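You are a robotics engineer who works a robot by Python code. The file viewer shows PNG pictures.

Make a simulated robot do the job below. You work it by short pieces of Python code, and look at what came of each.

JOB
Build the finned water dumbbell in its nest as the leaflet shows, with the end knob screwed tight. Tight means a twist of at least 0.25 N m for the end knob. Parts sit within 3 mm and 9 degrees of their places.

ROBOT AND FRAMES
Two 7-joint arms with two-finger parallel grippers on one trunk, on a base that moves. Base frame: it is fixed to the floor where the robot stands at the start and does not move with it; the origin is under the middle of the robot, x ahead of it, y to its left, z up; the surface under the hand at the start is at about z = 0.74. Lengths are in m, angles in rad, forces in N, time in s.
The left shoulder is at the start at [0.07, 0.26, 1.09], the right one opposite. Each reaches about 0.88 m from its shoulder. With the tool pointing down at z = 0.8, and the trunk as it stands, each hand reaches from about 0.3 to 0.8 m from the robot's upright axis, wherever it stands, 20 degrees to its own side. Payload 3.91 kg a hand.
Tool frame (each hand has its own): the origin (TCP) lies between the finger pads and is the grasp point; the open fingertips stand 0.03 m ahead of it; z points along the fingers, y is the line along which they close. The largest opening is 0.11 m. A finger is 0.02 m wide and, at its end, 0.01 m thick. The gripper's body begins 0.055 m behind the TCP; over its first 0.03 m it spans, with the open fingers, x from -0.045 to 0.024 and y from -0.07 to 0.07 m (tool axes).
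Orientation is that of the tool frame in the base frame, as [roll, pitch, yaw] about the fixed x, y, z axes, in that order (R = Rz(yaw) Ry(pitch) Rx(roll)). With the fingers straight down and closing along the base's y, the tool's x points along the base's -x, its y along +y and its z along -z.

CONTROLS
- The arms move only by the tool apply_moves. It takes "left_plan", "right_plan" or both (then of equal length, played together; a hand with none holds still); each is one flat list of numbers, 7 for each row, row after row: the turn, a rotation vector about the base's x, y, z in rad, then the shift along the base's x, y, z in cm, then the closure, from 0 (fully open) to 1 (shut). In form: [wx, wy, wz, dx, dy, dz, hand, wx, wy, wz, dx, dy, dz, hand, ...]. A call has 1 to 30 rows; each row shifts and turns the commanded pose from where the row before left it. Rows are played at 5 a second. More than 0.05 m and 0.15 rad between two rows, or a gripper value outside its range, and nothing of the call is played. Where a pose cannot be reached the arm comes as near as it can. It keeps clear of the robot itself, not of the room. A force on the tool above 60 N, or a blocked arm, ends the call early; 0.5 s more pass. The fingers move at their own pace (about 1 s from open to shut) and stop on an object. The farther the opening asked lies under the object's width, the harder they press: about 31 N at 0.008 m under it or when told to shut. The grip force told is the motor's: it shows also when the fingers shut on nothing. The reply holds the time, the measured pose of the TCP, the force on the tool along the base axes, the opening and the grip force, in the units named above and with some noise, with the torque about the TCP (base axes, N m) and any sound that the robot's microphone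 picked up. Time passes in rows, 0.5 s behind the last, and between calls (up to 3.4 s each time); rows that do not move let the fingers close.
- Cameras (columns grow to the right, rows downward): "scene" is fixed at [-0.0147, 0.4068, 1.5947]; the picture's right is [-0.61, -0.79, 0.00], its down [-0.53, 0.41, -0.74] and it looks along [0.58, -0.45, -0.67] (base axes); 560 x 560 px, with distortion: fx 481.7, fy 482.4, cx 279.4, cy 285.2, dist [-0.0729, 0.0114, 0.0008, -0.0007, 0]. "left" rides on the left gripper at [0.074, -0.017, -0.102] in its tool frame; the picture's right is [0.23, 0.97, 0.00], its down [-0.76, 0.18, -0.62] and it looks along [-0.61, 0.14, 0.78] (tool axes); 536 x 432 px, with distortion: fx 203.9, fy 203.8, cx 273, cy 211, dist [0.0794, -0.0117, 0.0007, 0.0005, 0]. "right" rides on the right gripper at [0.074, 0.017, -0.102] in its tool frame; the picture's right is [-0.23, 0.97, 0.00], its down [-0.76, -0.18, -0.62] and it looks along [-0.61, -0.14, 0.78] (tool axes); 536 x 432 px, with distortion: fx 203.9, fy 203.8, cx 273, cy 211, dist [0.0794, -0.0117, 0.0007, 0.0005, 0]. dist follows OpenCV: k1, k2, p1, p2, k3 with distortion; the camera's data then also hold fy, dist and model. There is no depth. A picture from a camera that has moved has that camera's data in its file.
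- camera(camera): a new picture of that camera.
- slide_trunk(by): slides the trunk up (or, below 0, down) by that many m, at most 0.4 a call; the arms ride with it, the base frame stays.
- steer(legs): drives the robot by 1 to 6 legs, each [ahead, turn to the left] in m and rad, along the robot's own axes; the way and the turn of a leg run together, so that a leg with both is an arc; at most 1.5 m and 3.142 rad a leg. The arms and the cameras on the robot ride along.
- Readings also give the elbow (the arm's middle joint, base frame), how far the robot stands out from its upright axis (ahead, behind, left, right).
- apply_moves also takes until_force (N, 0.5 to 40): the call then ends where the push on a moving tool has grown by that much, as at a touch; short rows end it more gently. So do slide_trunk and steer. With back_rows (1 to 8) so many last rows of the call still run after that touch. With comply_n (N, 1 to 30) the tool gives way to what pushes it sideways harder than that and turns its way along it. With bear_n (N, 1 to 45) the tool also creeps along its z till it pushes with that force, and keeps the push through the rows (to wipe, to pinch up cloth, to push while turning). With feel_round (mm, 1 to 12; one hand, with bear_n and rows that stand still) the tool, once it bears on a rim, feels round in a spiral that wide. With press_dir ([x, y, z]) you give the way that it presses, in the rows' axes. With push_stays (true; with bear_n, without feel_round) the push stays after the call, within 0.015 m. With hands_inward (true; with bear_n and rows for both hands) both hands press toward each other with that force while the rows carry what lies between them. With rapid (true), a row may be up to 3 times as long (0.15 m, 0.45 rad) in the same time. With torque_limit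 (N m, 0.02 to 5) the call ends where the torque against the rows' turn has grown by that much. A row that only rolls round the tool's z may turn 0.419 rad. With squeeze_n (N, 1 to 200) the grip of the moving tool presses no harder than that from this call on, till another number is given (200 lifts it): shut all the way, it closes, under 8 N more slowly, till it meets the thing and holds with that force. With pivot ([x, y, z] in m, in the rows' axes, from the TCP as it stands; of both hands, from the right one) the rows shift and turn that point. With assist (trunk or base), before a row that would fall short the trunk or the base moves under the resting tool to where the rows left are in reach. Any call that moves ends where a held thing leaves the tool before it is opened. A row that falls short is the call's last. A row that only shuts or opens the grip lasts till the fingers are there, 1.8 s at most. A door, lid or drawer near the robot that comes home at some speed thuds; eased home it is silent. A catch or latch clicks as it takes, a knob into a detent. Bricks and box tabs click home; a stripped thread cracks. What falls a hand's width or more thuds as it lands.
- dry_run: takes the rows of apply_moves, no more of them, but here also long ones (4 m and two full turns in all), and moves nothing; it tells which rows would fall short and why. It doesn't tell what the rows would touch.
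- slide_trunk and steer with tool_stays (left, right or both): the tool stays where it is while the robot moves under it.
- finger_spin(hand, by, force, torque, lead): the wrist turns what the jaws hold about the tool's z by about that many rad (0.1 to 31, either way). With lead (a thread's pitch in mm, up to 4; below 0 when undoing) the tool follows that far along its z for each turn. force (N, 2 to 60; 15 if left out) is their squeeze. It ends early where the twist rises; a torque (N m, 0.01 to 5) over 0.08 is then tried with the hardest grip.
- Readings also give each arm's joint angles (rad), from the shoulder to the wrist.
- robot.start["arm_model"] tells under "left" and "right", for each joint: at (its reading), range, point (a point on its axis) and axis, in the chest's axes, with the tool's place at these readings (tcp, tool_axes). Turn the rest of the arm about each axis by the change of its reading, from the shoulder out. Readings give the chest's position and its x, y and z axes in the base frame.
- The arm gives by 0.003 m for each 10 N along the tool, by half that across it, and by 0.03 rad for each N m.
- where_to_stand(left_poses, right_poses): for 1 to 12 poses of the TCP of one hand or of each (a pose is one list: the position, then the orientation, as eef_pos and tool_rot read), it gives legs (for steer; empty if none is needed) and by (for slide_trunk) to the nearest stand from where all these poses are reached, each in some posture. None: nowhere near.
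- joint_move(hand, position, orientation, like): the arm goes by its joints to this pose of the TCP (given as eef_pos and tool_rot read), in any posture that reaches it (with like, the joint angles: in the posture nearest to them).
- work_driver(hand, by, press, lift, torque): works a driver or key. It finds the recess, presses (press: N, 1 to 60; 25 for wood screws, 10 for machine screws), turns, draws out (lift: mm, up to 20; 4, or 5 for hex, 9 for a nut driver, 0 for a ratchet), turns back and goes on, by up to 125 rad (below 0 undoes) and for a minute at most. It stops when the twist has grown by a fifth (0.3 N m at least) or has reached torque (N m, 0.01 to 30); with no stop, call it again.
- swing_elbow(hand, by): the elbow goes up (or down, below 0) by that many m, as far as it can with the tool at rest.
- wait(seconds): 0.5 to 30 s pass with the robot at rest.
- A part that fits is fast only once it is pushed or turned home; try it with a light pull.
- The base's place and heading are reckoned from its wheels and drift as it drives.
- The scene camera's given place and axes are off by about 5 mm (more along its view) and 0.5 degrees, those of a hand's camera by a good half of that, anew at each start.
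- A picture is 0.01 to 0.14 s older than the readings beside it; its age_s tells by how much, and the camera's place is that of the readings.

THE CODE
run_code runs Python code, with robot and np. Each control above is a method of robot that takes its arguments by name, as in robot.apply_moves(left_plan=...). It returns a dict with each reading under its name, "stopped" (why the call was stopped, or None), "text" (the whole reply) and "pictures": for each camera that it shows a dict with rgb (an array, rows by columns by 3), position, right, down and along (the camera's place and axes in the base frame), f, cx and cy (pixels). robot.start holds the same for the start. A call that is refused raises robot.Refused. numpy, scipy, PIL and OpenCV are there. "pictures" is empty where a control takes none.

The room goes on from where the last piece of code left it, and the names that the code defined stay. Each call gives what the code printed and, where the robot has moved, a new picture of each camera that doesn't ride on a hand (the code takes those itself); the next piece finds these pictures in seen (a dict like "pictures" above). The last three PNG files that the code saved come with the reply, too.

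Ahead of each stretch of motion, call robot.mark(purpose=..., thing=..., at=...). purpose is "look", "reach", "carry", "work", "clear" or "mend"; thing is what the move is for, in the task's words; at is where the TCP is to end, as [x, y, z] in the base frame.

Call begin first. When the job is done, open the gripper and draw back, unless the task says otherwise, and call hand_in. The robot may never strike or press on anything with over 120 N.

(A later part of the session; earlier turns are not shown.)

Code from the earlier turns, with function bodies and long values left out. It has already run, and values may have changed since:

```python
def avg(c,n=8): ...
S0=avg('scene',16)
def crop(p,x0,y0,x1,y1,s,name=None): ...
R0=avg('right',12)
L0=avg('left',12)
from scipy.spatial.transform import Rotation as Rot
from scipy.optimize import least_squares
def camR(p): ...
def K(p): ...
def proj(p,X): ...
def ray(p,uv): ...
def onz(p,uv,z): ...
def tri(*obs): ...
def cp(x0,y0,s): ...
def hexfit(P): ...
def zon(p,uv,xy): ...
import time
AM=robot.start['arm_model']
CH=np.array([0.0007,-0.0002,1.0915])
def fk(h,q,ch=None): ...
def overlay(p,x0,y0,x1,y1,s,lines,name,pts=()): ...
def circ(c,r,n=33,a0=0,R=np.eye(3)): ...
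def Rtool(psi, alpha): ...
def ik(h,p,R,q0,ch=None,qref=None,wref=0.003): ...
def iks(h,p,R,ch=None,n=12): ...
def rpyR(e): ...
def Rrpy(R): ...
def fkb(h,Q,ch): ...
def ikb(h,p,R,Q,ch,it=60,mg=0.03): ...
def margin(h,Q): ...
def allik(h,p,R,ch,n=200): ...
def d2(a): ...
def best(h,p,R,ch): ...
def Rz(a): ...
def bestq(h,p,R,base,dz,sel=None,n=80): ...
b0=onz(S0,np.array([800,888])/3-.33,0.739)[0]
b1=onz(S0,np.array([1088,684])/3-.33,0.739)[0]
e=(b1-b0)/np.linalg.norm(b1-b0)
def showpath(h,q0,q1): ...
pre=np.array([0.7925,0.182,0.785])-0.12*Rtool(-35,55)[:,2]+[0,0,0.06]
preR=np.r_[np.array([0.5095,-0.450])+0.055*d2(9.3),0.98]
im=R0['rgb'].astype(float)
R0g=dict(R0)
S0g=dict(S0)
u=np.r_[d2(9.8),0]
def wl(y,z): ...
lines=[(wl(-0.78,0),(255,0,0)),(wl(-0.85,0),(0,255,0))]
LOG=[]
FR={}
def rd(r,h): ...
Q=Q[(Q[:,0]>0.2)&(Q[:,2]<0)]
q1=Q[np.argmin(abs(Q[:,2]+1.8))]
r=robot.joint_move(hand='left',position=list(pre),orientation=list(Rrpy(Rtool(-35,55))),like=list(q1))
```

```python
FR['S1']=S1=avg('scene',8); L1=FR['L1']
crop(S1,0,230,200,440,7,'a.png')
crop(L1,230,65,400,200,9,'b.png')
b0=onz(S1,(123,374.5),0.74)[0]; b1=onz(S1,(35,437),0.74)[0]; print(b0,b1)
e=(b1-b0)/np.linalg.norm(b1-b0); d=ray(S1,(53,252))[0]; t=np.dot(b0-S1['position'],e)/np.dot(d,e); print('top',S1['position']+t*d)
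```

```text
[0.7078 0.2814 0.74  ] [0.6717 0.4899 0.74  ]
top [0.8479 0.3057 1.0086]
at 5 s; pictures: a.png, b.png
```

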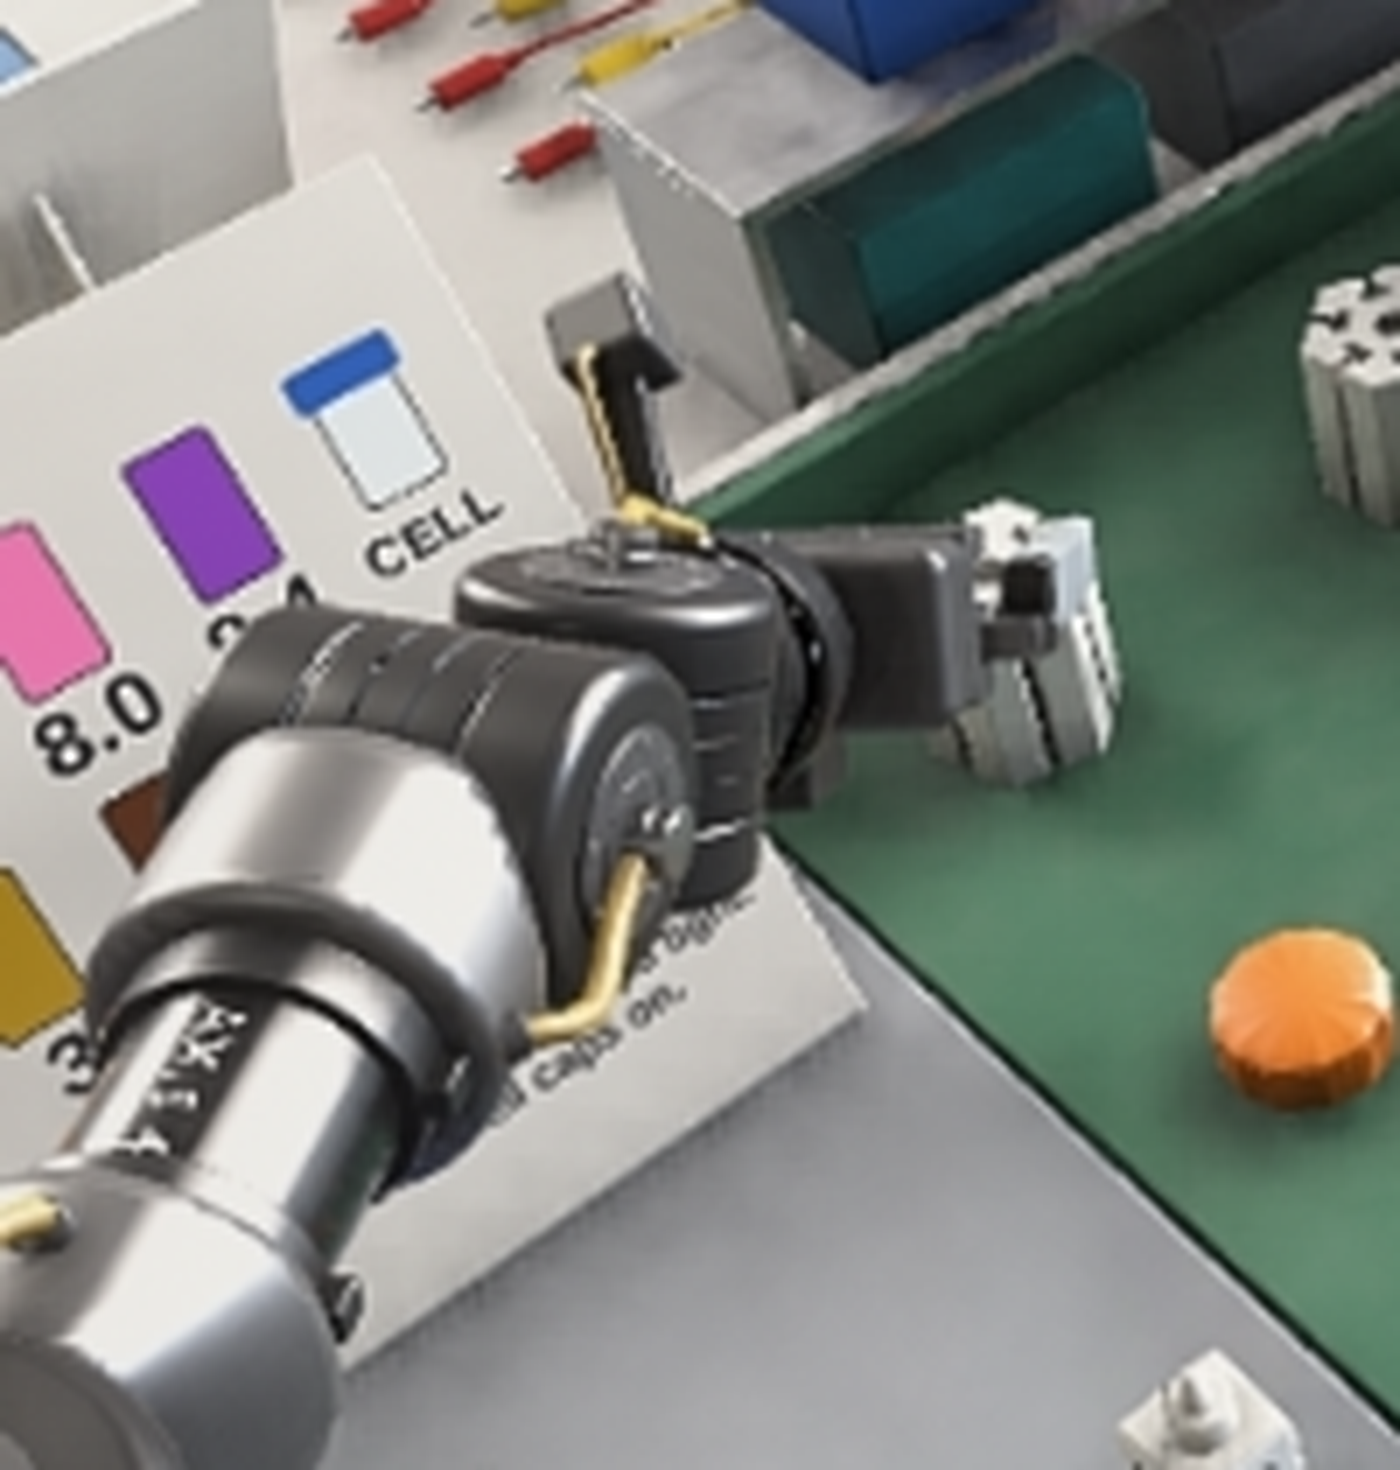

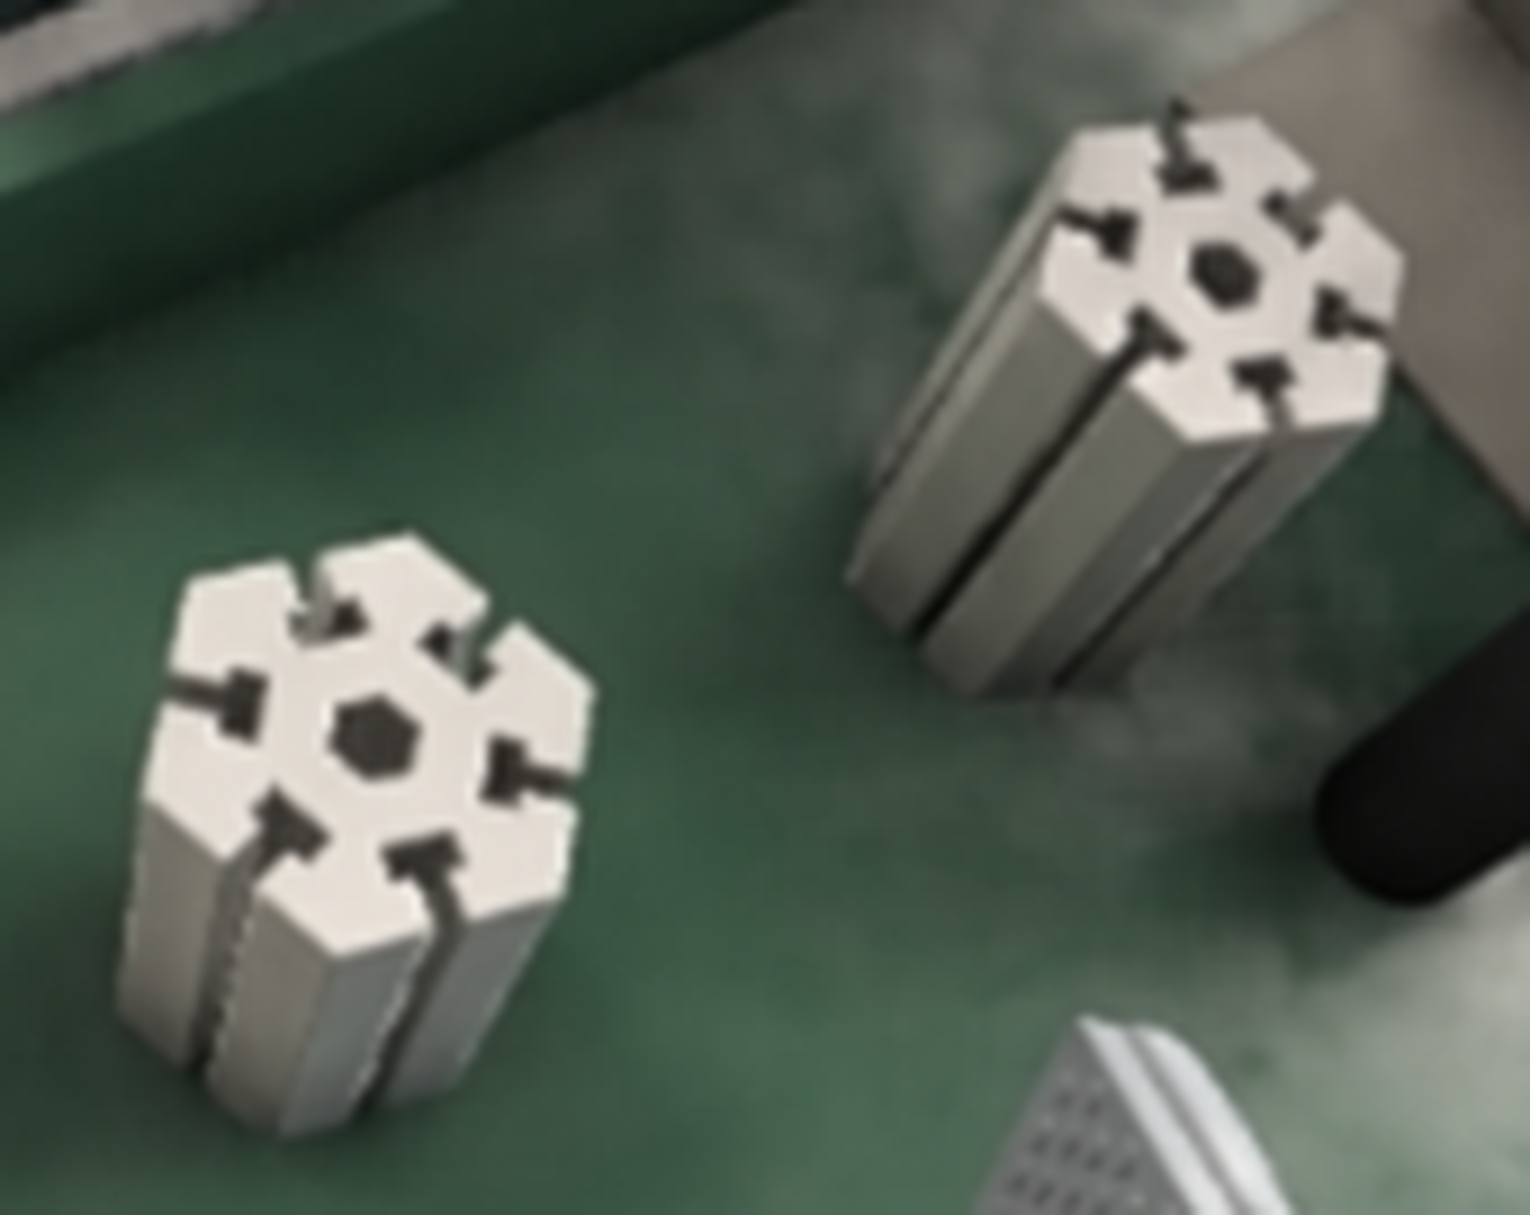

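```python
from scipy.ndimage import map_coordinates, gaussian_filter
MS={'left':[], 'right':[]}
def addM(h,r,p):
    Rt=rpyR(r[h+'_tool_rot']); pt=np.array(r[h+'_eef_pos'])
    MS[h].append((Rt.T@(p['position']-pt), camR(p)@Rt))
addM('left',robot.start,L0); addM('left',LOG[-1],L1); addM('right',robot.start,R0); addM('right',LOG[-1],R0)
for h in MS:
    for a,b in MS[h]: print(h,a,b.ravel())
for k in FR: FR[k]['cam']={'S':'scene','L':'left','R':'right'}[k[0]]
PAR={}; SIG={}; PRI={}
def par(n,v,s):
    PAR[n]=np.atleast_1d(np.array(v,float)); PRI[n]=PAR[n].copy(); SIG[n]=np.ones_like(PAR[n])*s
par('c_scene',np.zeros(6),np.array([.005,.005,.008,.008,.008,.008]))
par('c_left',np.zeros(6),np.array([.003,.003,.004,.005,.005,.005]))
par('c_right',np.zeros(6),np.array([.003,.003,.004,.005,.005,.005]))
def cal(p,P=None):
    P=PAR if P is None else P
    d=P['c_'+p['cam']]; R=camR(p); q=dict(p)
    q['position']=p['position']+R.T@d[:3]
    R2=Rot.from_rotvec(d[3:]).as_matrix().T@R
    q['right'],q['down'],q['along']=R2
    return q
def hexp(r): # ccw, corner on +x; r = half across flats
    t=np.arange(6)*np.pi/3; return np.c_[np.cos(t),np.sin(t)]*r/np.cos(np.pi/6)
def loop(V): return np.stack([V,np.roll(V,-1,0)],1)
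def place(S,x,y,z,a):
    c,s=np.cos(a),np.sin(a); S=np.asarray(S)
    return np.stack([x+c*S[...,0]-s*S[...,1],y+s*S[...,0]+c*S[...,1],z+(S[...,2] if S.shape[-1]==3 else 0*S[...,0])],-1)
def hubshape(g):
    a,hole,nk,hw,r0,r1=g[:6]; V=[]
    for k in range(6):
        t=np.pi/6+k*np.pi/3; c,s=np.cos(t),np.sin(t)
        for u,v in [(a,-a*np.tan(np.pi/6)),(a,-nk),(r1,-nk),(r1,-hw),(r0,-hw),(r0,hw),(r1,hw),(r1,nk),(a,nk)]: V.append((c*u-s*v,s*u+c*v))
    return np.concatenate([loop(np.array(V)),loop(hexp(hole)[::-1])])
par('zt',0.74,0.002); par('hubg',[0.029,0.0055,0.0024,0.0055,0.0152,0.0208,0.07],0.002)
par('discg',[0.029,0.0055,0.010],0.002)
par('hubA',[0.7925,0.182,np.radians(25)],np.array([.02,.02,.2])); par('hubB',[0.818,0.0125,np.radians(19.5)],np.array([.02,.02,.2]))
par('dA',[0.6034,-0.0199,np.radians(27.4)],np.array([.02,.02,.2])); par('dB',[0.4558,-0.0572,np.radians(7.3)],np.array([.02,.02,.2])); par('dC',[0.4654,0.0771,np.radians(30.4)],np.array([.02,.02,.2]))
par('rod',[0.5437,-0.2468,np.radians(8.5),0.776],np.array([.02,.02,.2,.01])); par('nest',[0.5437,-0.2468,np.radians(8.5),0.768,0.0493],np.array([.02,.02,.2,.01,.01]))
def m_hub(n): return lambda P:place(hubshape(P['hubg']),P[n][0],P[n][1],P['zt'][0]+P['hubg'][6],P[n][2])
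def discshape(g): return np.concatenate([loop(hexp(g[0])),loop(hexp(g[1])[::-1])])
def m_disc(n): return lambda P:place(discshape(P['discg']),P[n][0],P[n][1],P['zt'][0]+P['discg'][2],P[n][2])
m_base=lambda P:place(loop(hexp(P['discg'][0])),P['rod'][0],P['rod'][1],P['rod'][3],P['rod'][2])
m_nest=lambda P:place(loop(hexp(P['nest'][4])),P['nest'][0],P['nest'][1],P['nest'][3],P['nest'][2])
def lin(p):
    if 'lin' not in p: p['lin']=(p['rgbf']/255)**1.5*255
    return p['lin']
class Obs:
    def __init__(s,fr,model,use=None,excl=None,w=1.0,mg=1.0,thr=6,dil=True):
        s.fr=fr; s.model=model; s.use=use; s.excl=excl; s.w=w; s.mg=mg; s.thr=thr; s.shift=np.zeros(2); s.dil=dil
    def assoc(s,rad=2.0,shift=None):
        p=cal(FR[s.fr]); S=s.model(PAR); im=lin(FR[s.fr]); H,W=im.shape[:2]
        A=proj(p,S[:,0]); B=proj(p,S[:,1]); I=[];T=[]
        for i in (range(len(S)) if s.use is None else s.use):
            L=np.linalg.norm(B[i]-A[i]); n=int((L-2*s.mg)/1.0)+1
            if L<2*s.mg+0.01: continue
            n=min(n,25); t=np.linspace(s.mg/L,1-s.mg/L,n) if n>1 else np.array([0.5]); I+=[i]*n; T+=list(t)
        I=np.array(I); T=np.array(T); X=S[I,0]+(S[I,1]-S[I,0])*T[:,None]
        U=proj(p,X); D=proj(p,X+1e-3*(S[I,1]-S[I,0]))-U; D/=np.linalg.norm(D,axis=1)[:,None]; N=np.c_[-D[:,1],D[:,0]]
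        if shift is not None: U=U+shift
        o=np.arange(-rad-1.5,rad+1.51,0.1); G=U[:,None]+o[None,:,None]*N[:,None]
        V=np.stack([map_coordinates(im[...,c],[G[...,1],G[...,0]],order=3,mode='nearest') for c in range(3)],-1)
        g=np.linalg.norm(V[:,10:]-V[:,:-10],axis=-1); oo=o[5:-5]
        gw=g*np.exp(-0.5*(oo/(rad*1.2))**2); k=gw.argmax(1); off=np.zeros(len(k)); ok=np.ones(len(k),bool); gm=np.zeros(len(k))
        for j in range(len(k)):
            kk=k[j]
            while 0<kk<len(oo)-1 and max(g[j,kk-1],g[j,kk+1])>g[j,kk]: kk+=1 if g[j,kk+1]>g[j,kk-1] else -1
            if kk in (0,len(oo)-1) or abs(oo[kk])>rad: ok[j]=False; continue
            a,b,c=g[j,kk-1:kk+2]; off[j]=oo[kk]+0.1*0.5*(a-c)/(a-2*b+c-1e-9); gm[j]=b
        ok&=(gm>s.thr)&(U[:,0]>2)&(U[:,0]<W-3)&(U[:,1]>2)&(U[:,1]<H-3)
        if s.excl is not None: ok&=~s.excl(U)
        s.I,s.T,s.N,s.M=I[ok],T[ok],N[ok],(U+off[:,None]*N)[ok]; s.g=gm[ok]
    def res(s,P):
        S=s.model(P); X=S[s.I,0]+(S[s.I,1]-S[s.I,0])*s.T[:,None]
        r=((proj(cal(FR[s.fr],P),X)-s.M)*s.N).sum(1)
        if s.dil and len(r): r=r-np.sum(np.clip(r,-1,1))/(len(r)+4)
        return r
    def coarse(s,rad=6):
        p=cal(FR[s.fr]); S=s.model(PAR); im=lin(FR[s.fr]); S=S if s.use is None else S[list(s.use)]
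        t=np.linspace(.15,.85,6); X=(S[:,None,0]+(S[:,None,1]-S[:,None,0])*t[None,:,None]).reshape(-1,3); U=proj(p,X)
        D=np.repeat(proj(p,S[:,1])-proj(p,S[:,0]),6,0); L=np.linalg.norm(D,axis=1); N=np.c_[-D[:,1],D[:,0]]/L[:,None]
        ok=(U[:,0]>2)&(U[:,0]<im.shape[1]-3)&(U[:,1]>2)&(U[:,1]<im.shape[0]-3)
        if s.excl is not None: ok&=~s.excl(U)
        U,N,L=U[ok],N[ok],L[ok]; bs=-1
        for dx in np.arange(-rad,rad+.1,.5):
            for dy in np.arange(-rad,rad+.1,.5):
                a=U+[dx,dy]+0.8*N; b=U+[dx,dy]-0.8*N
                v=np.stack([map_coordinates(im[...,c],a.T[::-1],order=1)-map_coordinates(im[...,c],b.T[::-1],order=1) for c in range(3)],-1)
                sc_=(np.sqrt(np.linalg.norm(v,axis=1))*L).sum()
                if sc_>bs: bs=sc_; sh=np.array([dx,dy])
        s.assoc(1.5,sh); return sh
def solve(obs,free,extra=None,cov=False):
    sz=[len(PAR[n]) for n in free]; x0=np.concatenate([PAR[n] for n in free]); sg=np.concatenate([SIG[n] for n in free]); pr=np.concatenate([PRI[n] for n in free])
    def mk(x):
        P=dict(PAR); i=0
        for n,k in zip(free,sz): P[n]=x[i:i+k]; i+=k
        return P
    def f(z):
        x=x0+z*sg; P=mk(x); out=[]
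        for o in obs:
            r=o.res(P)/0.3; r=np.sign(r)*np.sqrt(np.log1p(r*r)+1e-12); out.append(r*o.w*min(1,np.sqrt(25/max(1,len(r)))))
        if extra: out.append(extra(P))
        return np.concatenate(out+[(x-pr)/sg])
    s=least_squares(f,np.zeros(len(x0)),diff_step=None,max_nfev=25,x_scale='jac')
    PAR.update({k:v.copy() for k,v in mk(x0+s.x*sg).items()})
    if cov:
        sd=np.sqrt(np.diag(np.linalg.inv(s.jac.T@s.jac)))*sg; i=0
        for n,k in zip(free,sz): print(n,PAR[n],'+-',sd[i:i+k]); i+=k
def report(obs):
    print(' | '.join(f'{o.fr} n{len(o.I)} {np.sqrt(np.mean(o.res(PAR)**2)):.2f}' for o in obs))
def show(fr,obs,name,s=None,pad=10,extra=()):
    p=cal(FR[fr]); Ls=[(np.linspace(a,b,5),(255,0,0)) for o in obs if o.fr==fr for a,b in (o.model(PAR) if o.use is None else o.model(PAR)[list(o.use)])]+list(extra)
    U=proj(p,np.concatenate([l for l,_ in Ls])); H,W=p['rgb'].shape[:2]
    x0,y0=np.maximum(0,U.min(0)-pad).astype(int); x1,y1=np.minimum([W,H],U.max(0)+pad).astype(int)
    s=s or max(1,int(1300/max(x1-x0,y1-y0))); overlay(p,x0,y0,x1,y1,s,Ls,name)
OB=[Obs('S0',m_hub('hubA')),Obs('S0',m_hub('hubB')),Obs('S0',m_disc('dA')),Obs('S0',m_disc('dB')),Obs('S0',m_disc('dC')),Obs('S0',m_base),Obs('S0',m_nest),
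    Obs('L0',m_disc('dC')),Obs('L0',m_disc('dA')),Obs('R0',m_base),Obs('R0',m_nest),Obs('R0',m_disc('dA')),
    Obs('L1',m_hub('hubA')),Obs('L1',m_hub('hubB')),Obs('L1',m_disc('dA')),Obs('L1',m_disc('dB'))]
for o in OB: print(o.fr,o.coarse(8),len(o.I))
FREE=['c_scene','c_left','c_right','zt','hubg','discg','hubA','hubB','dA','dB','dC','rod','nest']
t0=time.time(); solve(OB,FREE); report(OB)
for rad in (1.5,1.0):
    for o in OB: o.assoc(rad)
    solve(OB,FREE,cov=rad==1.0); report(OB)
print(time.time()-t0)
show('L1',OB[12:14],'a.png'); show('L0',OB,'b.png'); show('S0',OB,'c.png')
```

```text
left [ 0.0744 -0.017  -0.1032] [ 0.2271  0.9739  0.0011 -0.7619  0.1784 -0.6227 -0.6066  0.1406  0.7825]
left [ 0.075  -0.0182 -0.1023] [ 0.2274  0.9738 -0.001  -0.761   0.1771 -0.6241 -0.6075  0.1426  0.7814]
right [ 0.073   0.0178 -0.1035] [-0.2258  0.9742  0.0008 -0.7595 -0.1755 -0.6264 -0.61   -0.1421  0.7795]
right [ 0.0731  0.0177 -0.1036] [-0.2258  0.9742  0.0008 -0.7595 -0.1755 -0.6264 -0.61   -0.1421  0.7795]
S0 [0. 0.] 95
S0 [0.  0.5] 73
S0 [0. 0.] 72
S0 [0. 0.] 81
S0 [0. 0.] 86
S0 [0. 0.] 59
S0 [0. 0.] 109
L0 [-7.5 -3.5] 166
L0 [-6.5 -3. ] 97
R0 [-1.   0.5] 98
R0 [0. 0.] 137
R0 [-1.5  1.5] 61
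L1 [ 3.5 -8. ] 279
L1 [ 3.  -6.5] 202
L1 [ 2. -6.] 125
L1 [ 1.  -6.5] 146
S0 n95 0.28 | S0 n73 0.29 | S0 n72 0.12 | S0 n81 0.14 | S0 n86 0.15 | S0 n59 0.28 | S0 n109 0.26 | L0 n166 0.13 | L0 n97 0.09 | R0 n98 0.45 | R0 n137 0.39 | R0 n61 0.13 | L1 n279 0.13 | L1 n202 0.24 | L1 n125 0.13 | L1 n146 0.15
S0 n96 0.21 | S0 n77 0.22 | S0 n76 0.12 | S0 n84 0.14 | S0 n92 0.14 | S0 n61 0.35 | S0 n110 0.26 | L0 n170 0.13 | L0 n103 0.11 | R0 n95 0.31 | R0 n139 0.39 | R0 n63 0.13 | L1 n278 0.12 | L1 n202 0.16 | L1 n126 0.13 | L1 n149 0.14
c_scene [-0.0022 -0.0007  0.0065  0.0021  0.0059  0.0066] +- [0.0031 0.0029 0.0042 0.0024 0.0027 0.0025]
c_left [ 0.0016  0.0047  0.0015 -0.0026  0.0007  0.0026] +- [0.0009 0.0008 0.002  0.0018 0.0013 0.0026]
c_right [-0.0008  0.0002  0.0012 -0.0002 -0.0023 -0.0014] +- [0.0026 0.0021 0.003  0.0038 0.0038 0.0027]
zt [0.7404] +- [0.0017]
hubg [0.0294 0.0059 0.0022 0.0052 0.0159 0.0211 0.0702] +- [0.0006 0.0006 0.0005 0.0006 0.0006 0.0006 0.0013]
discg [0.0287 0.0065 0.0102] +- [0.0002 0.0002 0.0014]
hubA [0.7944 0.1743 0.4082] +- [0.0013 0.0009 0.0061]
hubB [0.8176 0.0054 0.2952] +- [0.0016 0.0017 0.0073]
dA [ 0.6047 -0.0258  0.4632] +- [0.0012 0.0018 0.0083]
dB [ 0.4572 -0.0617  0.1092] +- [0.0013 0.0021 0.0108]
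dC [0.4683 0.0723 0.5162] +- [0.0011 0.0014 0.0093]
rod [ 0.5436 -0.2508  0.1589  0.7775] +- [0.0016 0.0022 0.0128 0.0021]
nest [ 0.5428 -0.2508  0.1555  0.7701  0.049 ] +- [0.0016 0.0022 0.0074 0.0022 0.0008]
S0 n96 0.17 | S0 n80 0.21 | S0 n76 0.12 | S0 n84 0.14 | S0 n92 0.14 | S0 n59 0.23 | S0 n108 0.15 | L0 n170 0.13 | L0 n102 0.11 | R0 n97 0.24 | R0 n130 0.32 | R0 n63 0.13 | L1 n278 0.12 | L1 n202 0.14 | L1 n127 0.13 | L1 n150 0.14
30.971163749694824
at 5 s; pictures: a.png, b.png, c.png
```

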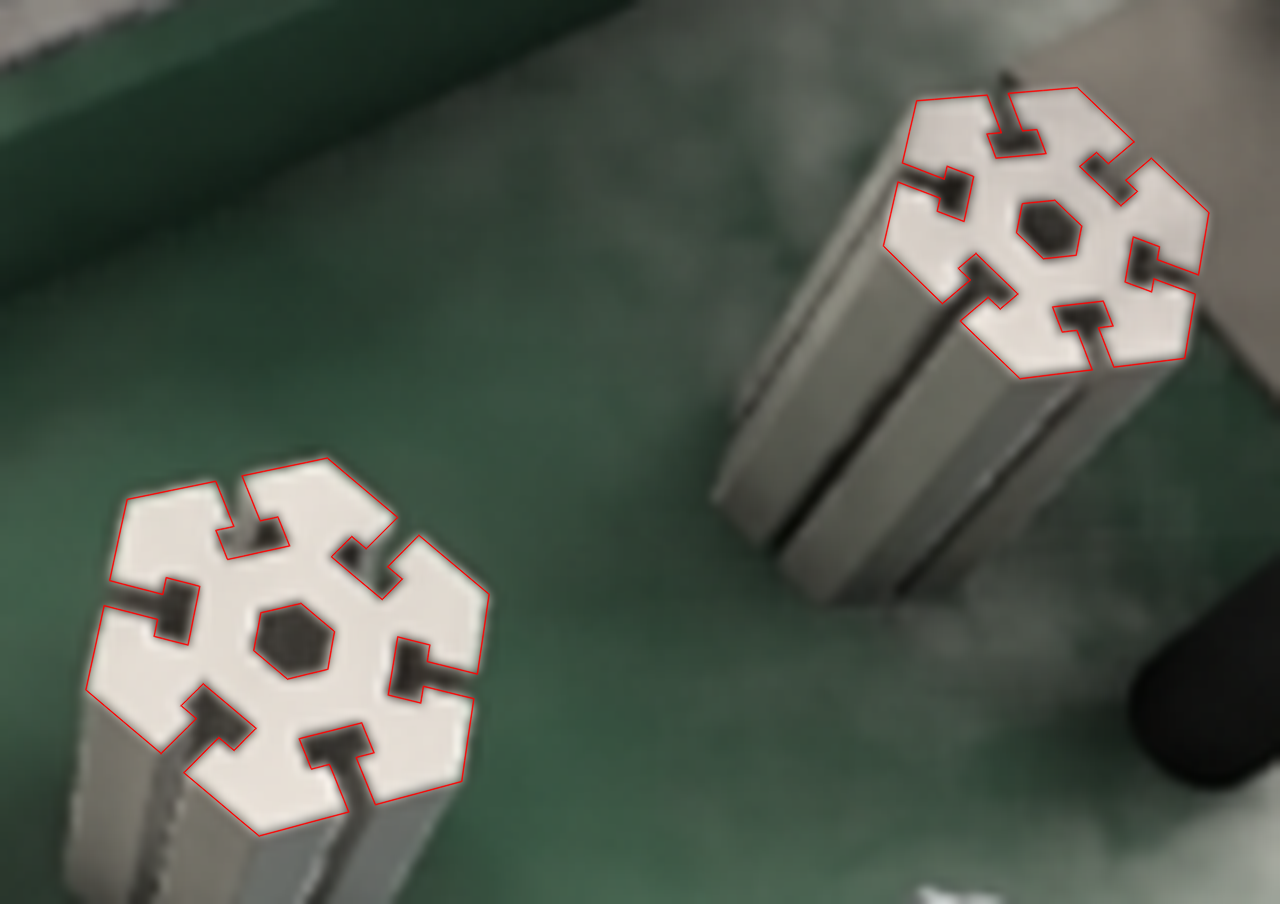

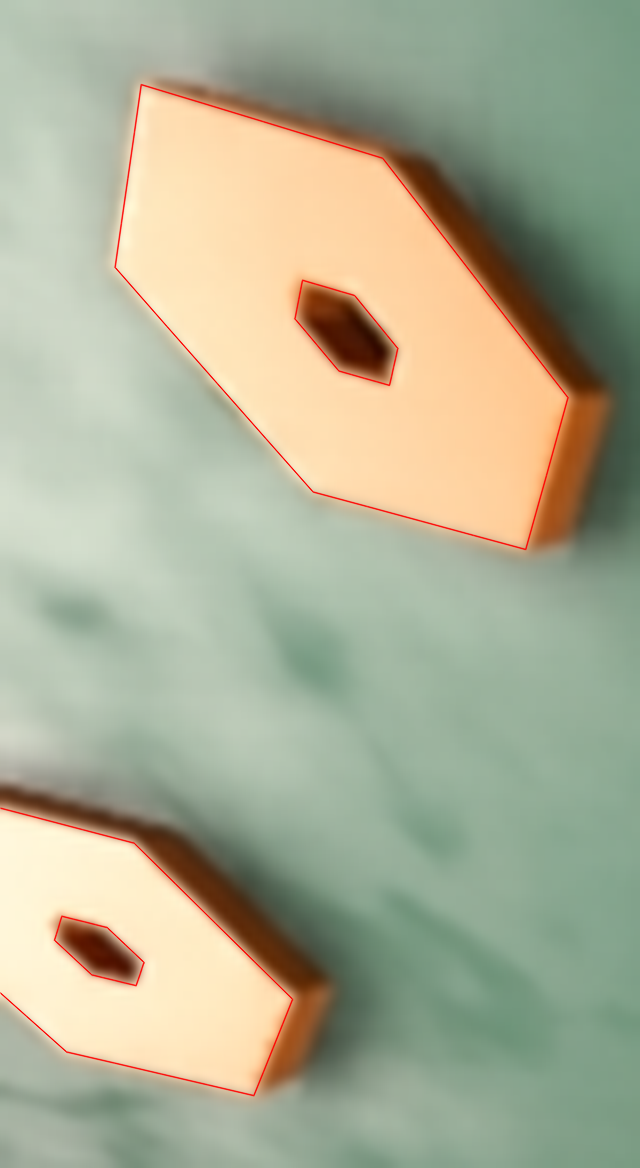

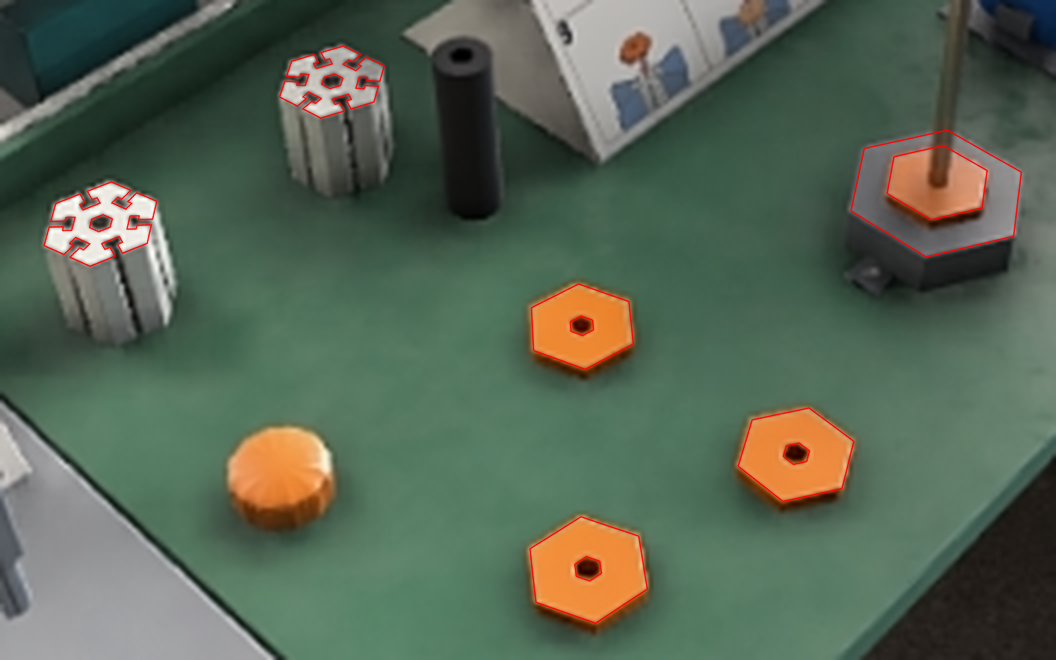

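```python
from scipy.interpolate import CubicSpline, PchipInterpolator
def _M0(sg):
    rt=np.array([0.227*sg,0.9739,0]); rt/=np.linalg.norm(rt); hh=np.array([-rt[1],rt[0],0]); a=np.radians(38.6)
    al=hh*np.sin(a)+np.array([0,0,np.cos(a)]); return np.array([rt,np.cross(al,rt),al]),np.array([0.074,-0.017*sg,-0.102])
MM={'left':_M0(1),'right':_M0(-1)}
def toolof(p):
    Mr,Mp=MM[p['cam']]; Rt=camR(p).T@Mr; return p['position']-Rt@Mp,Rt
def snap(h,key=None,n=6):
    p=avg(h,n); p['cam']=h; p['r']=LOG[-1]
    if key: FR[key]=p
    return p
def now(h):
    p=dict(robot.camera(camera=h)['pictures'][h]); p['cam']=h; return toolof(p)
GR={'left':0.0,'right':0.0}
def rv(R): return Rot.from_matrix(R).as_rotvec()
def Rv(w): return Rot.from_rotvec(w).as_matrix()
def densepath(p0,R0,g0,wps,blend=0.04):
    # straight pieces with rounded corners; wps: (pos,R,closure or None)
    P=[p0];Rs=[R0];G=[g0]
    for p,R,g in wps:
        p=np.array(p,float); g=G[-1] if g is None else g; w=rv(R@Rs[-1].T)
        L=max(np.linalg.norm(p-P[-1]),0.3*np.linalg.norm(w),1e-4); n=max(2,int(L/0.001)); pa,Ra,ga=P[-1],Rs[-1],G[-1]
        t=np.arange(1,n+1)/n
        P+=list(pa+(p-pa)*t[:,None]); Rs+=list(Rot.from_rotvec(w*t[:,None]).as_matrix()@Ra); G+=list(ga+(g-ga)*t)
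    P=np.array(P); Rs=np.array(Rs); G=np.array(G); k=int(blend/0.001); n=len(P)
    if len(wps)>1 and k>0:
        P2=P.copy(); R2=Rs.copy()
        for i in range(n):
            m=min(k,i,n-1-i)
            if m>0:
                wt=np.hanning(2*m+3)[1:-1]; wt/=wt.sum(); P2[i]=wt@P[i-m:i+m+1]
                u,_,vt=np.linalg.svd(np.tensordot(wt,Rs[i-m:i+m+1],1)); R2[i]=u@vt
        P,Rs=P2,R2
    return P,Rs,G
def timed(P,Rs,G,v=0.042,wv=0.14,n=None,ramp=3):
    ds=np.maximum(np.linalg.norm(np.diff(P,axis=0),axis=1)/v,np.linalg.norm(Rot.from_matrix(Rs[1:]@Rs[:-1].transpose(0,2,1)).as_rotvec(),axis=1)/wv)+1e-9
    s=np.r_[0,np.cumsum(ds)]
    def prof(n): i=np.arange(n)+0.5; return np.sin(np.pi/2*np.minimum(1,np.minimum(i,n-i)/ramp))
    if n is None:
        n=2
        while prof(n).sum()<s[-1]: n+=1
    u=np.r_[0,np.cumsum(prof(n))]; u*=s[-1]/u[-1]; f=np.interp(u,s,np.arange(len(s))); i=np.minimum(f.astype(int),len(s)-2); t=f-i
    Pp=P[i]+(P[i+1]-P[i])*t[:,None]; Rr=np.array([Rv(rv(Rs[j+1]@Rs[j].T)*tt)@Rs[j] for j,tt in zip(i,t)])
    return Pp,Rr,G[i]+(G[i+1]-G[i])*t
def torows(Pp,Rr,Gg):
    return np.array([np.r_[rv(Rr[i+1]@Rr[i].T),(Pp[i+1]-Pp[i])*100,np.clip(Gg[i+1],0,1)] for i in range(len(Pp)-1)])
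def plan(h,wps,blend=0.04,start=None,**k):
    p0,R0=start or now(h); return torows(*timed(*densepath(p0,R0,GR[h],wps,blend),**k))
def play(plans,quiet=False,**kw):
    n=max(len(v) for v in plans.values())
    plans={h:np.vstack([v]+[np.r_[np.zeros(6),v[-1,6]]]*(n-len(v))) for h,v in plans.items()}
    for i in range(0,n,30):
        r=robot.apply_moves(**{h+'_plan':[float(x) for x in v[i:i+30].ravel()] for h,v in plans.items()},**kw); LOG.append(r)
        if r['stopped']: break
    for h,v in plans.items():
        GR[h]=float(v[-1,6])
        if not quiet: print(rd(r,h))
    if r['stopped']: print('STOPPED',r['stopped'])
    extra=[l for l in r['text'].split('\n') if not l.startswith(('left_','right_','clock','trunk travel','robot x','stands out','chest '))]
    if extra: print(extra)
    return r
def dry(plans):
    return robot.dry_run(**{h+'_plan':[float(x) for x in v[:30].ravel()] for h,v in plans.items()})['text']
def opening(w): return 1-w/0.11
psiA=np.degrees(PAR['hubA'][2]); RA=Rtool(psiA,55)
gA=np.r_[PAR['hubA'][:2]-0.009*d2(psiA),0.785]
pl=plan('left',[(gA-0.055*RA[:,2],RA,opening(0.085))])
print(len(pl),dry({'left':pl}))
robot.mark(purpose='reach',thing='first hub',at=list(gA))
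r=play({'left':pl})
p=snap('left','L2'); print(toolof(p)[0],gA-0.055*RA[:,2],rv(toolof(p)[1]@RA.T)); addM('left',r,p); print(MS['left'][-1])
crop(p,0,0,536,432,3,'a.png')
```

```text
10 every row is in reach
left: pos [0.7439 0.1541 0.8196] rot [-3.129 -0.959  0.402] F [0.3, 1.2, 7.4] T [0.31, 0.18, -0.08] w 0.0852 g 0.8 q [1.44, 0.148, -1.648, 1.133, -1.166, -1.012, -0.332]
["left joints allow a turn about the tool's z of: [3.316, -6.283]"]
[0.7436 0.1543 0.8195] [0.7448 0.1528 0.8165] [0.0064 0.0014 0.0052]
(array([ 0.0736, -0.0174, -0.1023]), array([[ 0.2282,  0.9736, -0.    ],
       [-0.7622,  0.1787, -0.6222],
       [-0.6057,  0.142 ,  0.7829]]))
at 8 s; pictures: scene, a.png
```

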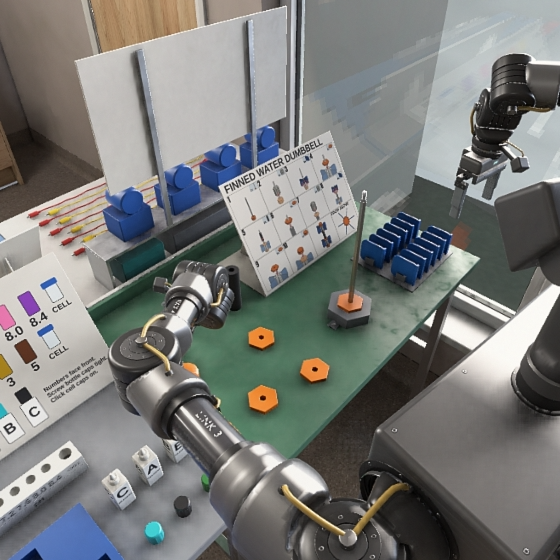

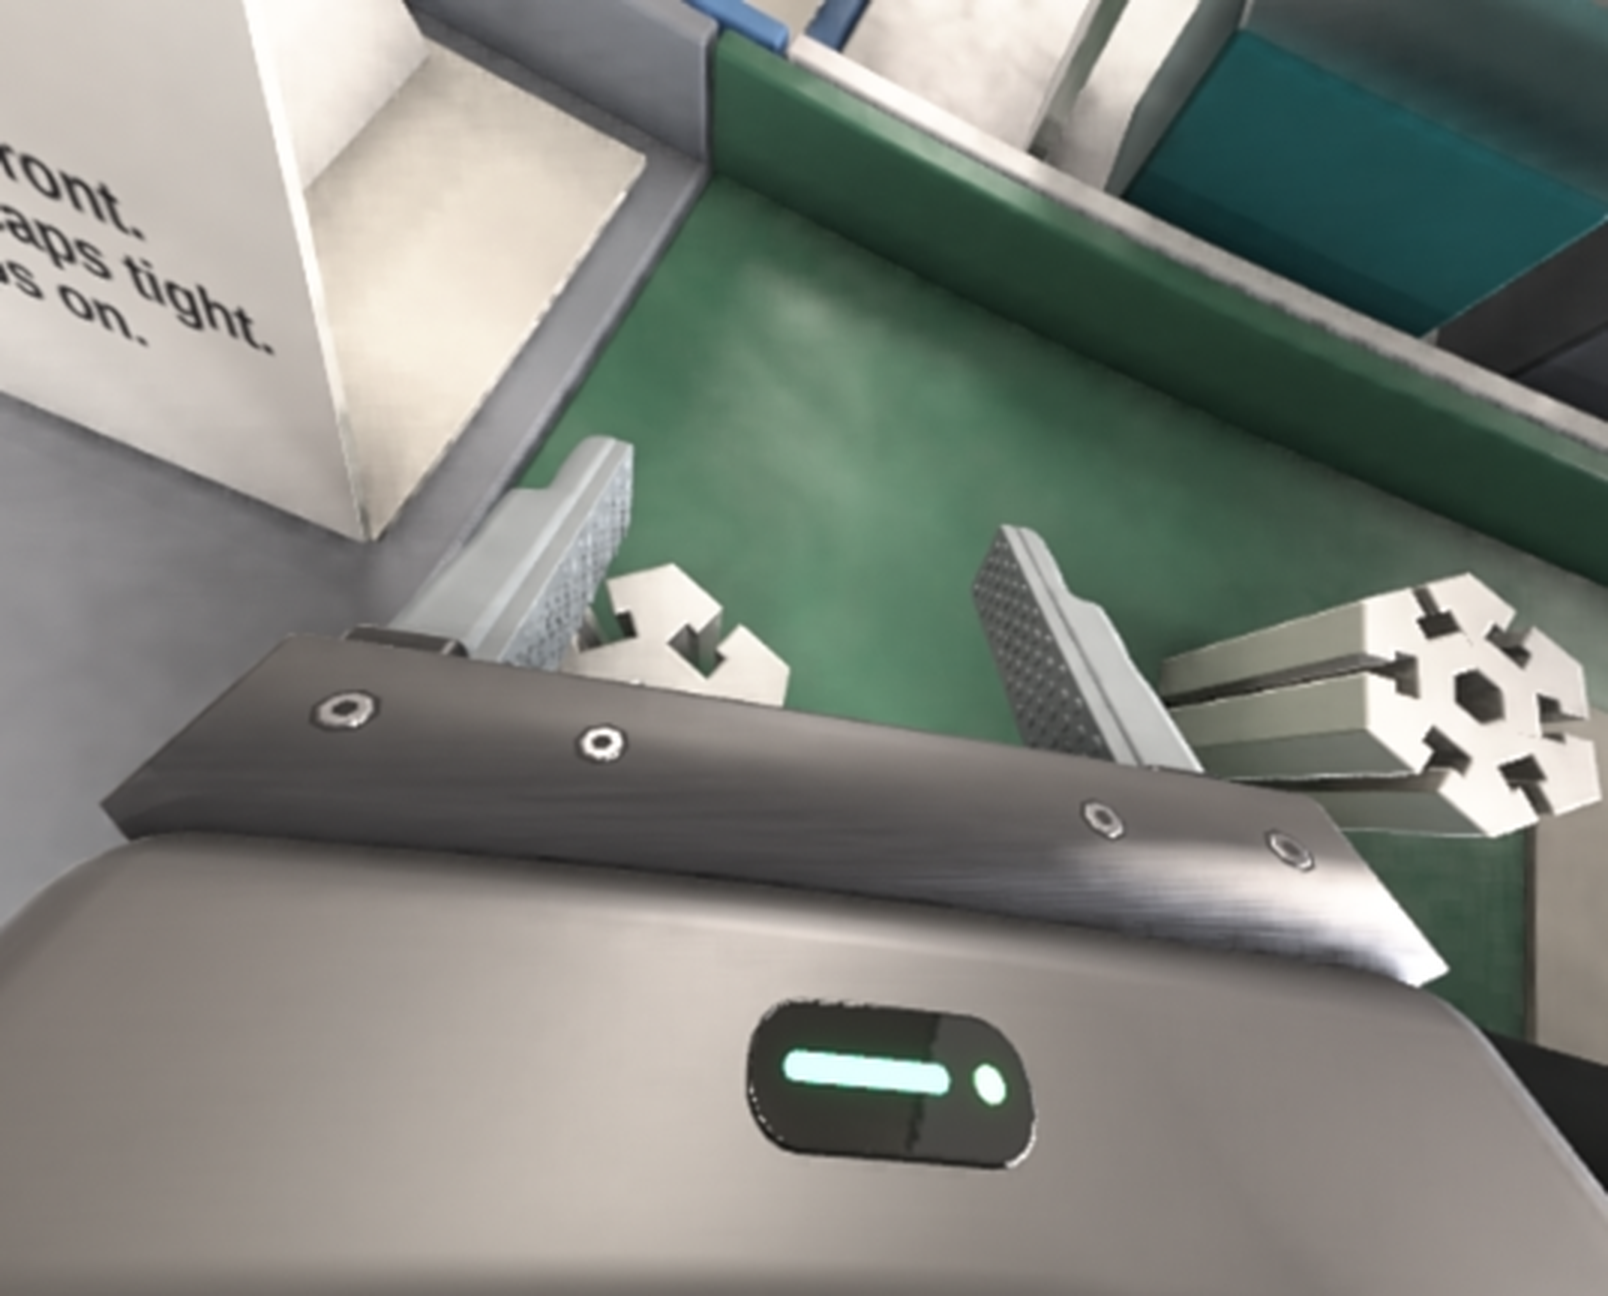

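```python
L2=FR['L2']; pc=cal(L2)
print(onz(pc,np.array([[672,563],[790,668],[608,582]])/3-.33,0.8106))
print('expected',place(hexp(0.0294),*PAR['hubA'][:2],0.8106,PAR['hubA'][2]))
FR['S2']=S2=avg('scene',6); S2['cam']='scene'
ex=[(np.linspace(a,b,3),(255,0,0)) for n in ('hubA','hubB') for a,b in m_hub(n)(PAR)]
overlay(pc,100,100,536,330,3.5,ex,'a.png')
overlay(cal(S2),90,230,300,430,7,ex,'b.png')
print(LOG[-1]['text'])
q=LOG[-1]['left_joint angles']; print(fk('left',q)[2])
```

```text
[[0.735  0.1824 0.8106]
 [0.7295 0.1491 0.8106]
 [0.7241 0.1903 0.8106]]
expected [[0.8255 0.1877 0.8106]
 [0.7983 0.208  0.8106]
 [0.7671 0.1945 0.8106]
 [0.7632 0.1608 0.8106]
 [0.7905 0.1405 0.8106]
 [0.8216 0.154  0.8106]]
clock: 7.5
left_eef_pos: [0.7439, 0.1541, 0.8196]
left_tool_rot: [-3.129, -0.959, 0.402]
left_contact_force: [0.3, 1.2, 7.4]
left_torque: [0.31, 0.18, -0.08]
left_width: 0.0852
left_finger_force: 0.8
left_joint angles: [1.44, 0.148, -1.648, 1.133, -1.166, -1.012, -0.332]
left_elbow: [0.444, 0.2868, 1.0342]
right_eef_pos: [0.4227, -0.4705, 1.0496]
right_tool_rot: [-3.141, 0.001, 3.14]
right_contact_force: [-0.4, 0.2, 0.5]
right_torque: [0.0, -0.03, 0.0]
right_width: 0.11
right_finger_force: 0.0
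right_joint angles: [-0.319, 2.332, 0.394, 1.892, -1.274, 0.66, 2.272]
right_elbow: [0.182, -0.5261, 1.3354]
left joints allow a turn about the tool's z of: [3.316, -6.283]
trunk travel left (down, up): [-0.6, 0.34]
robot x, y, heading: [-0.0009, -0.0028, 0.003]
stands out: [0.793, 0.284, 0.358, 0.609]
chest position: [-0.0013, 0.0012, 1.0892]
chest axes: [[1.0, 0.0002, 0.0009], [-0.0002, 1.0, 0.0], [-0.0009, 0.0, 1.0]]
[[0.0706 0.1876 1.0916]
 [0.0706 0.26   1.0916]
 [0.1819 0.2767 1.0769]
 [0.4458 0.2852 1.0399]
 [0.5966 0.1096 1.0048]
 [0.603  0.0896 0.9301]
 [0.6441 0.1078 0.8984]]
at 8 s; pictures: a.png, b.png
```

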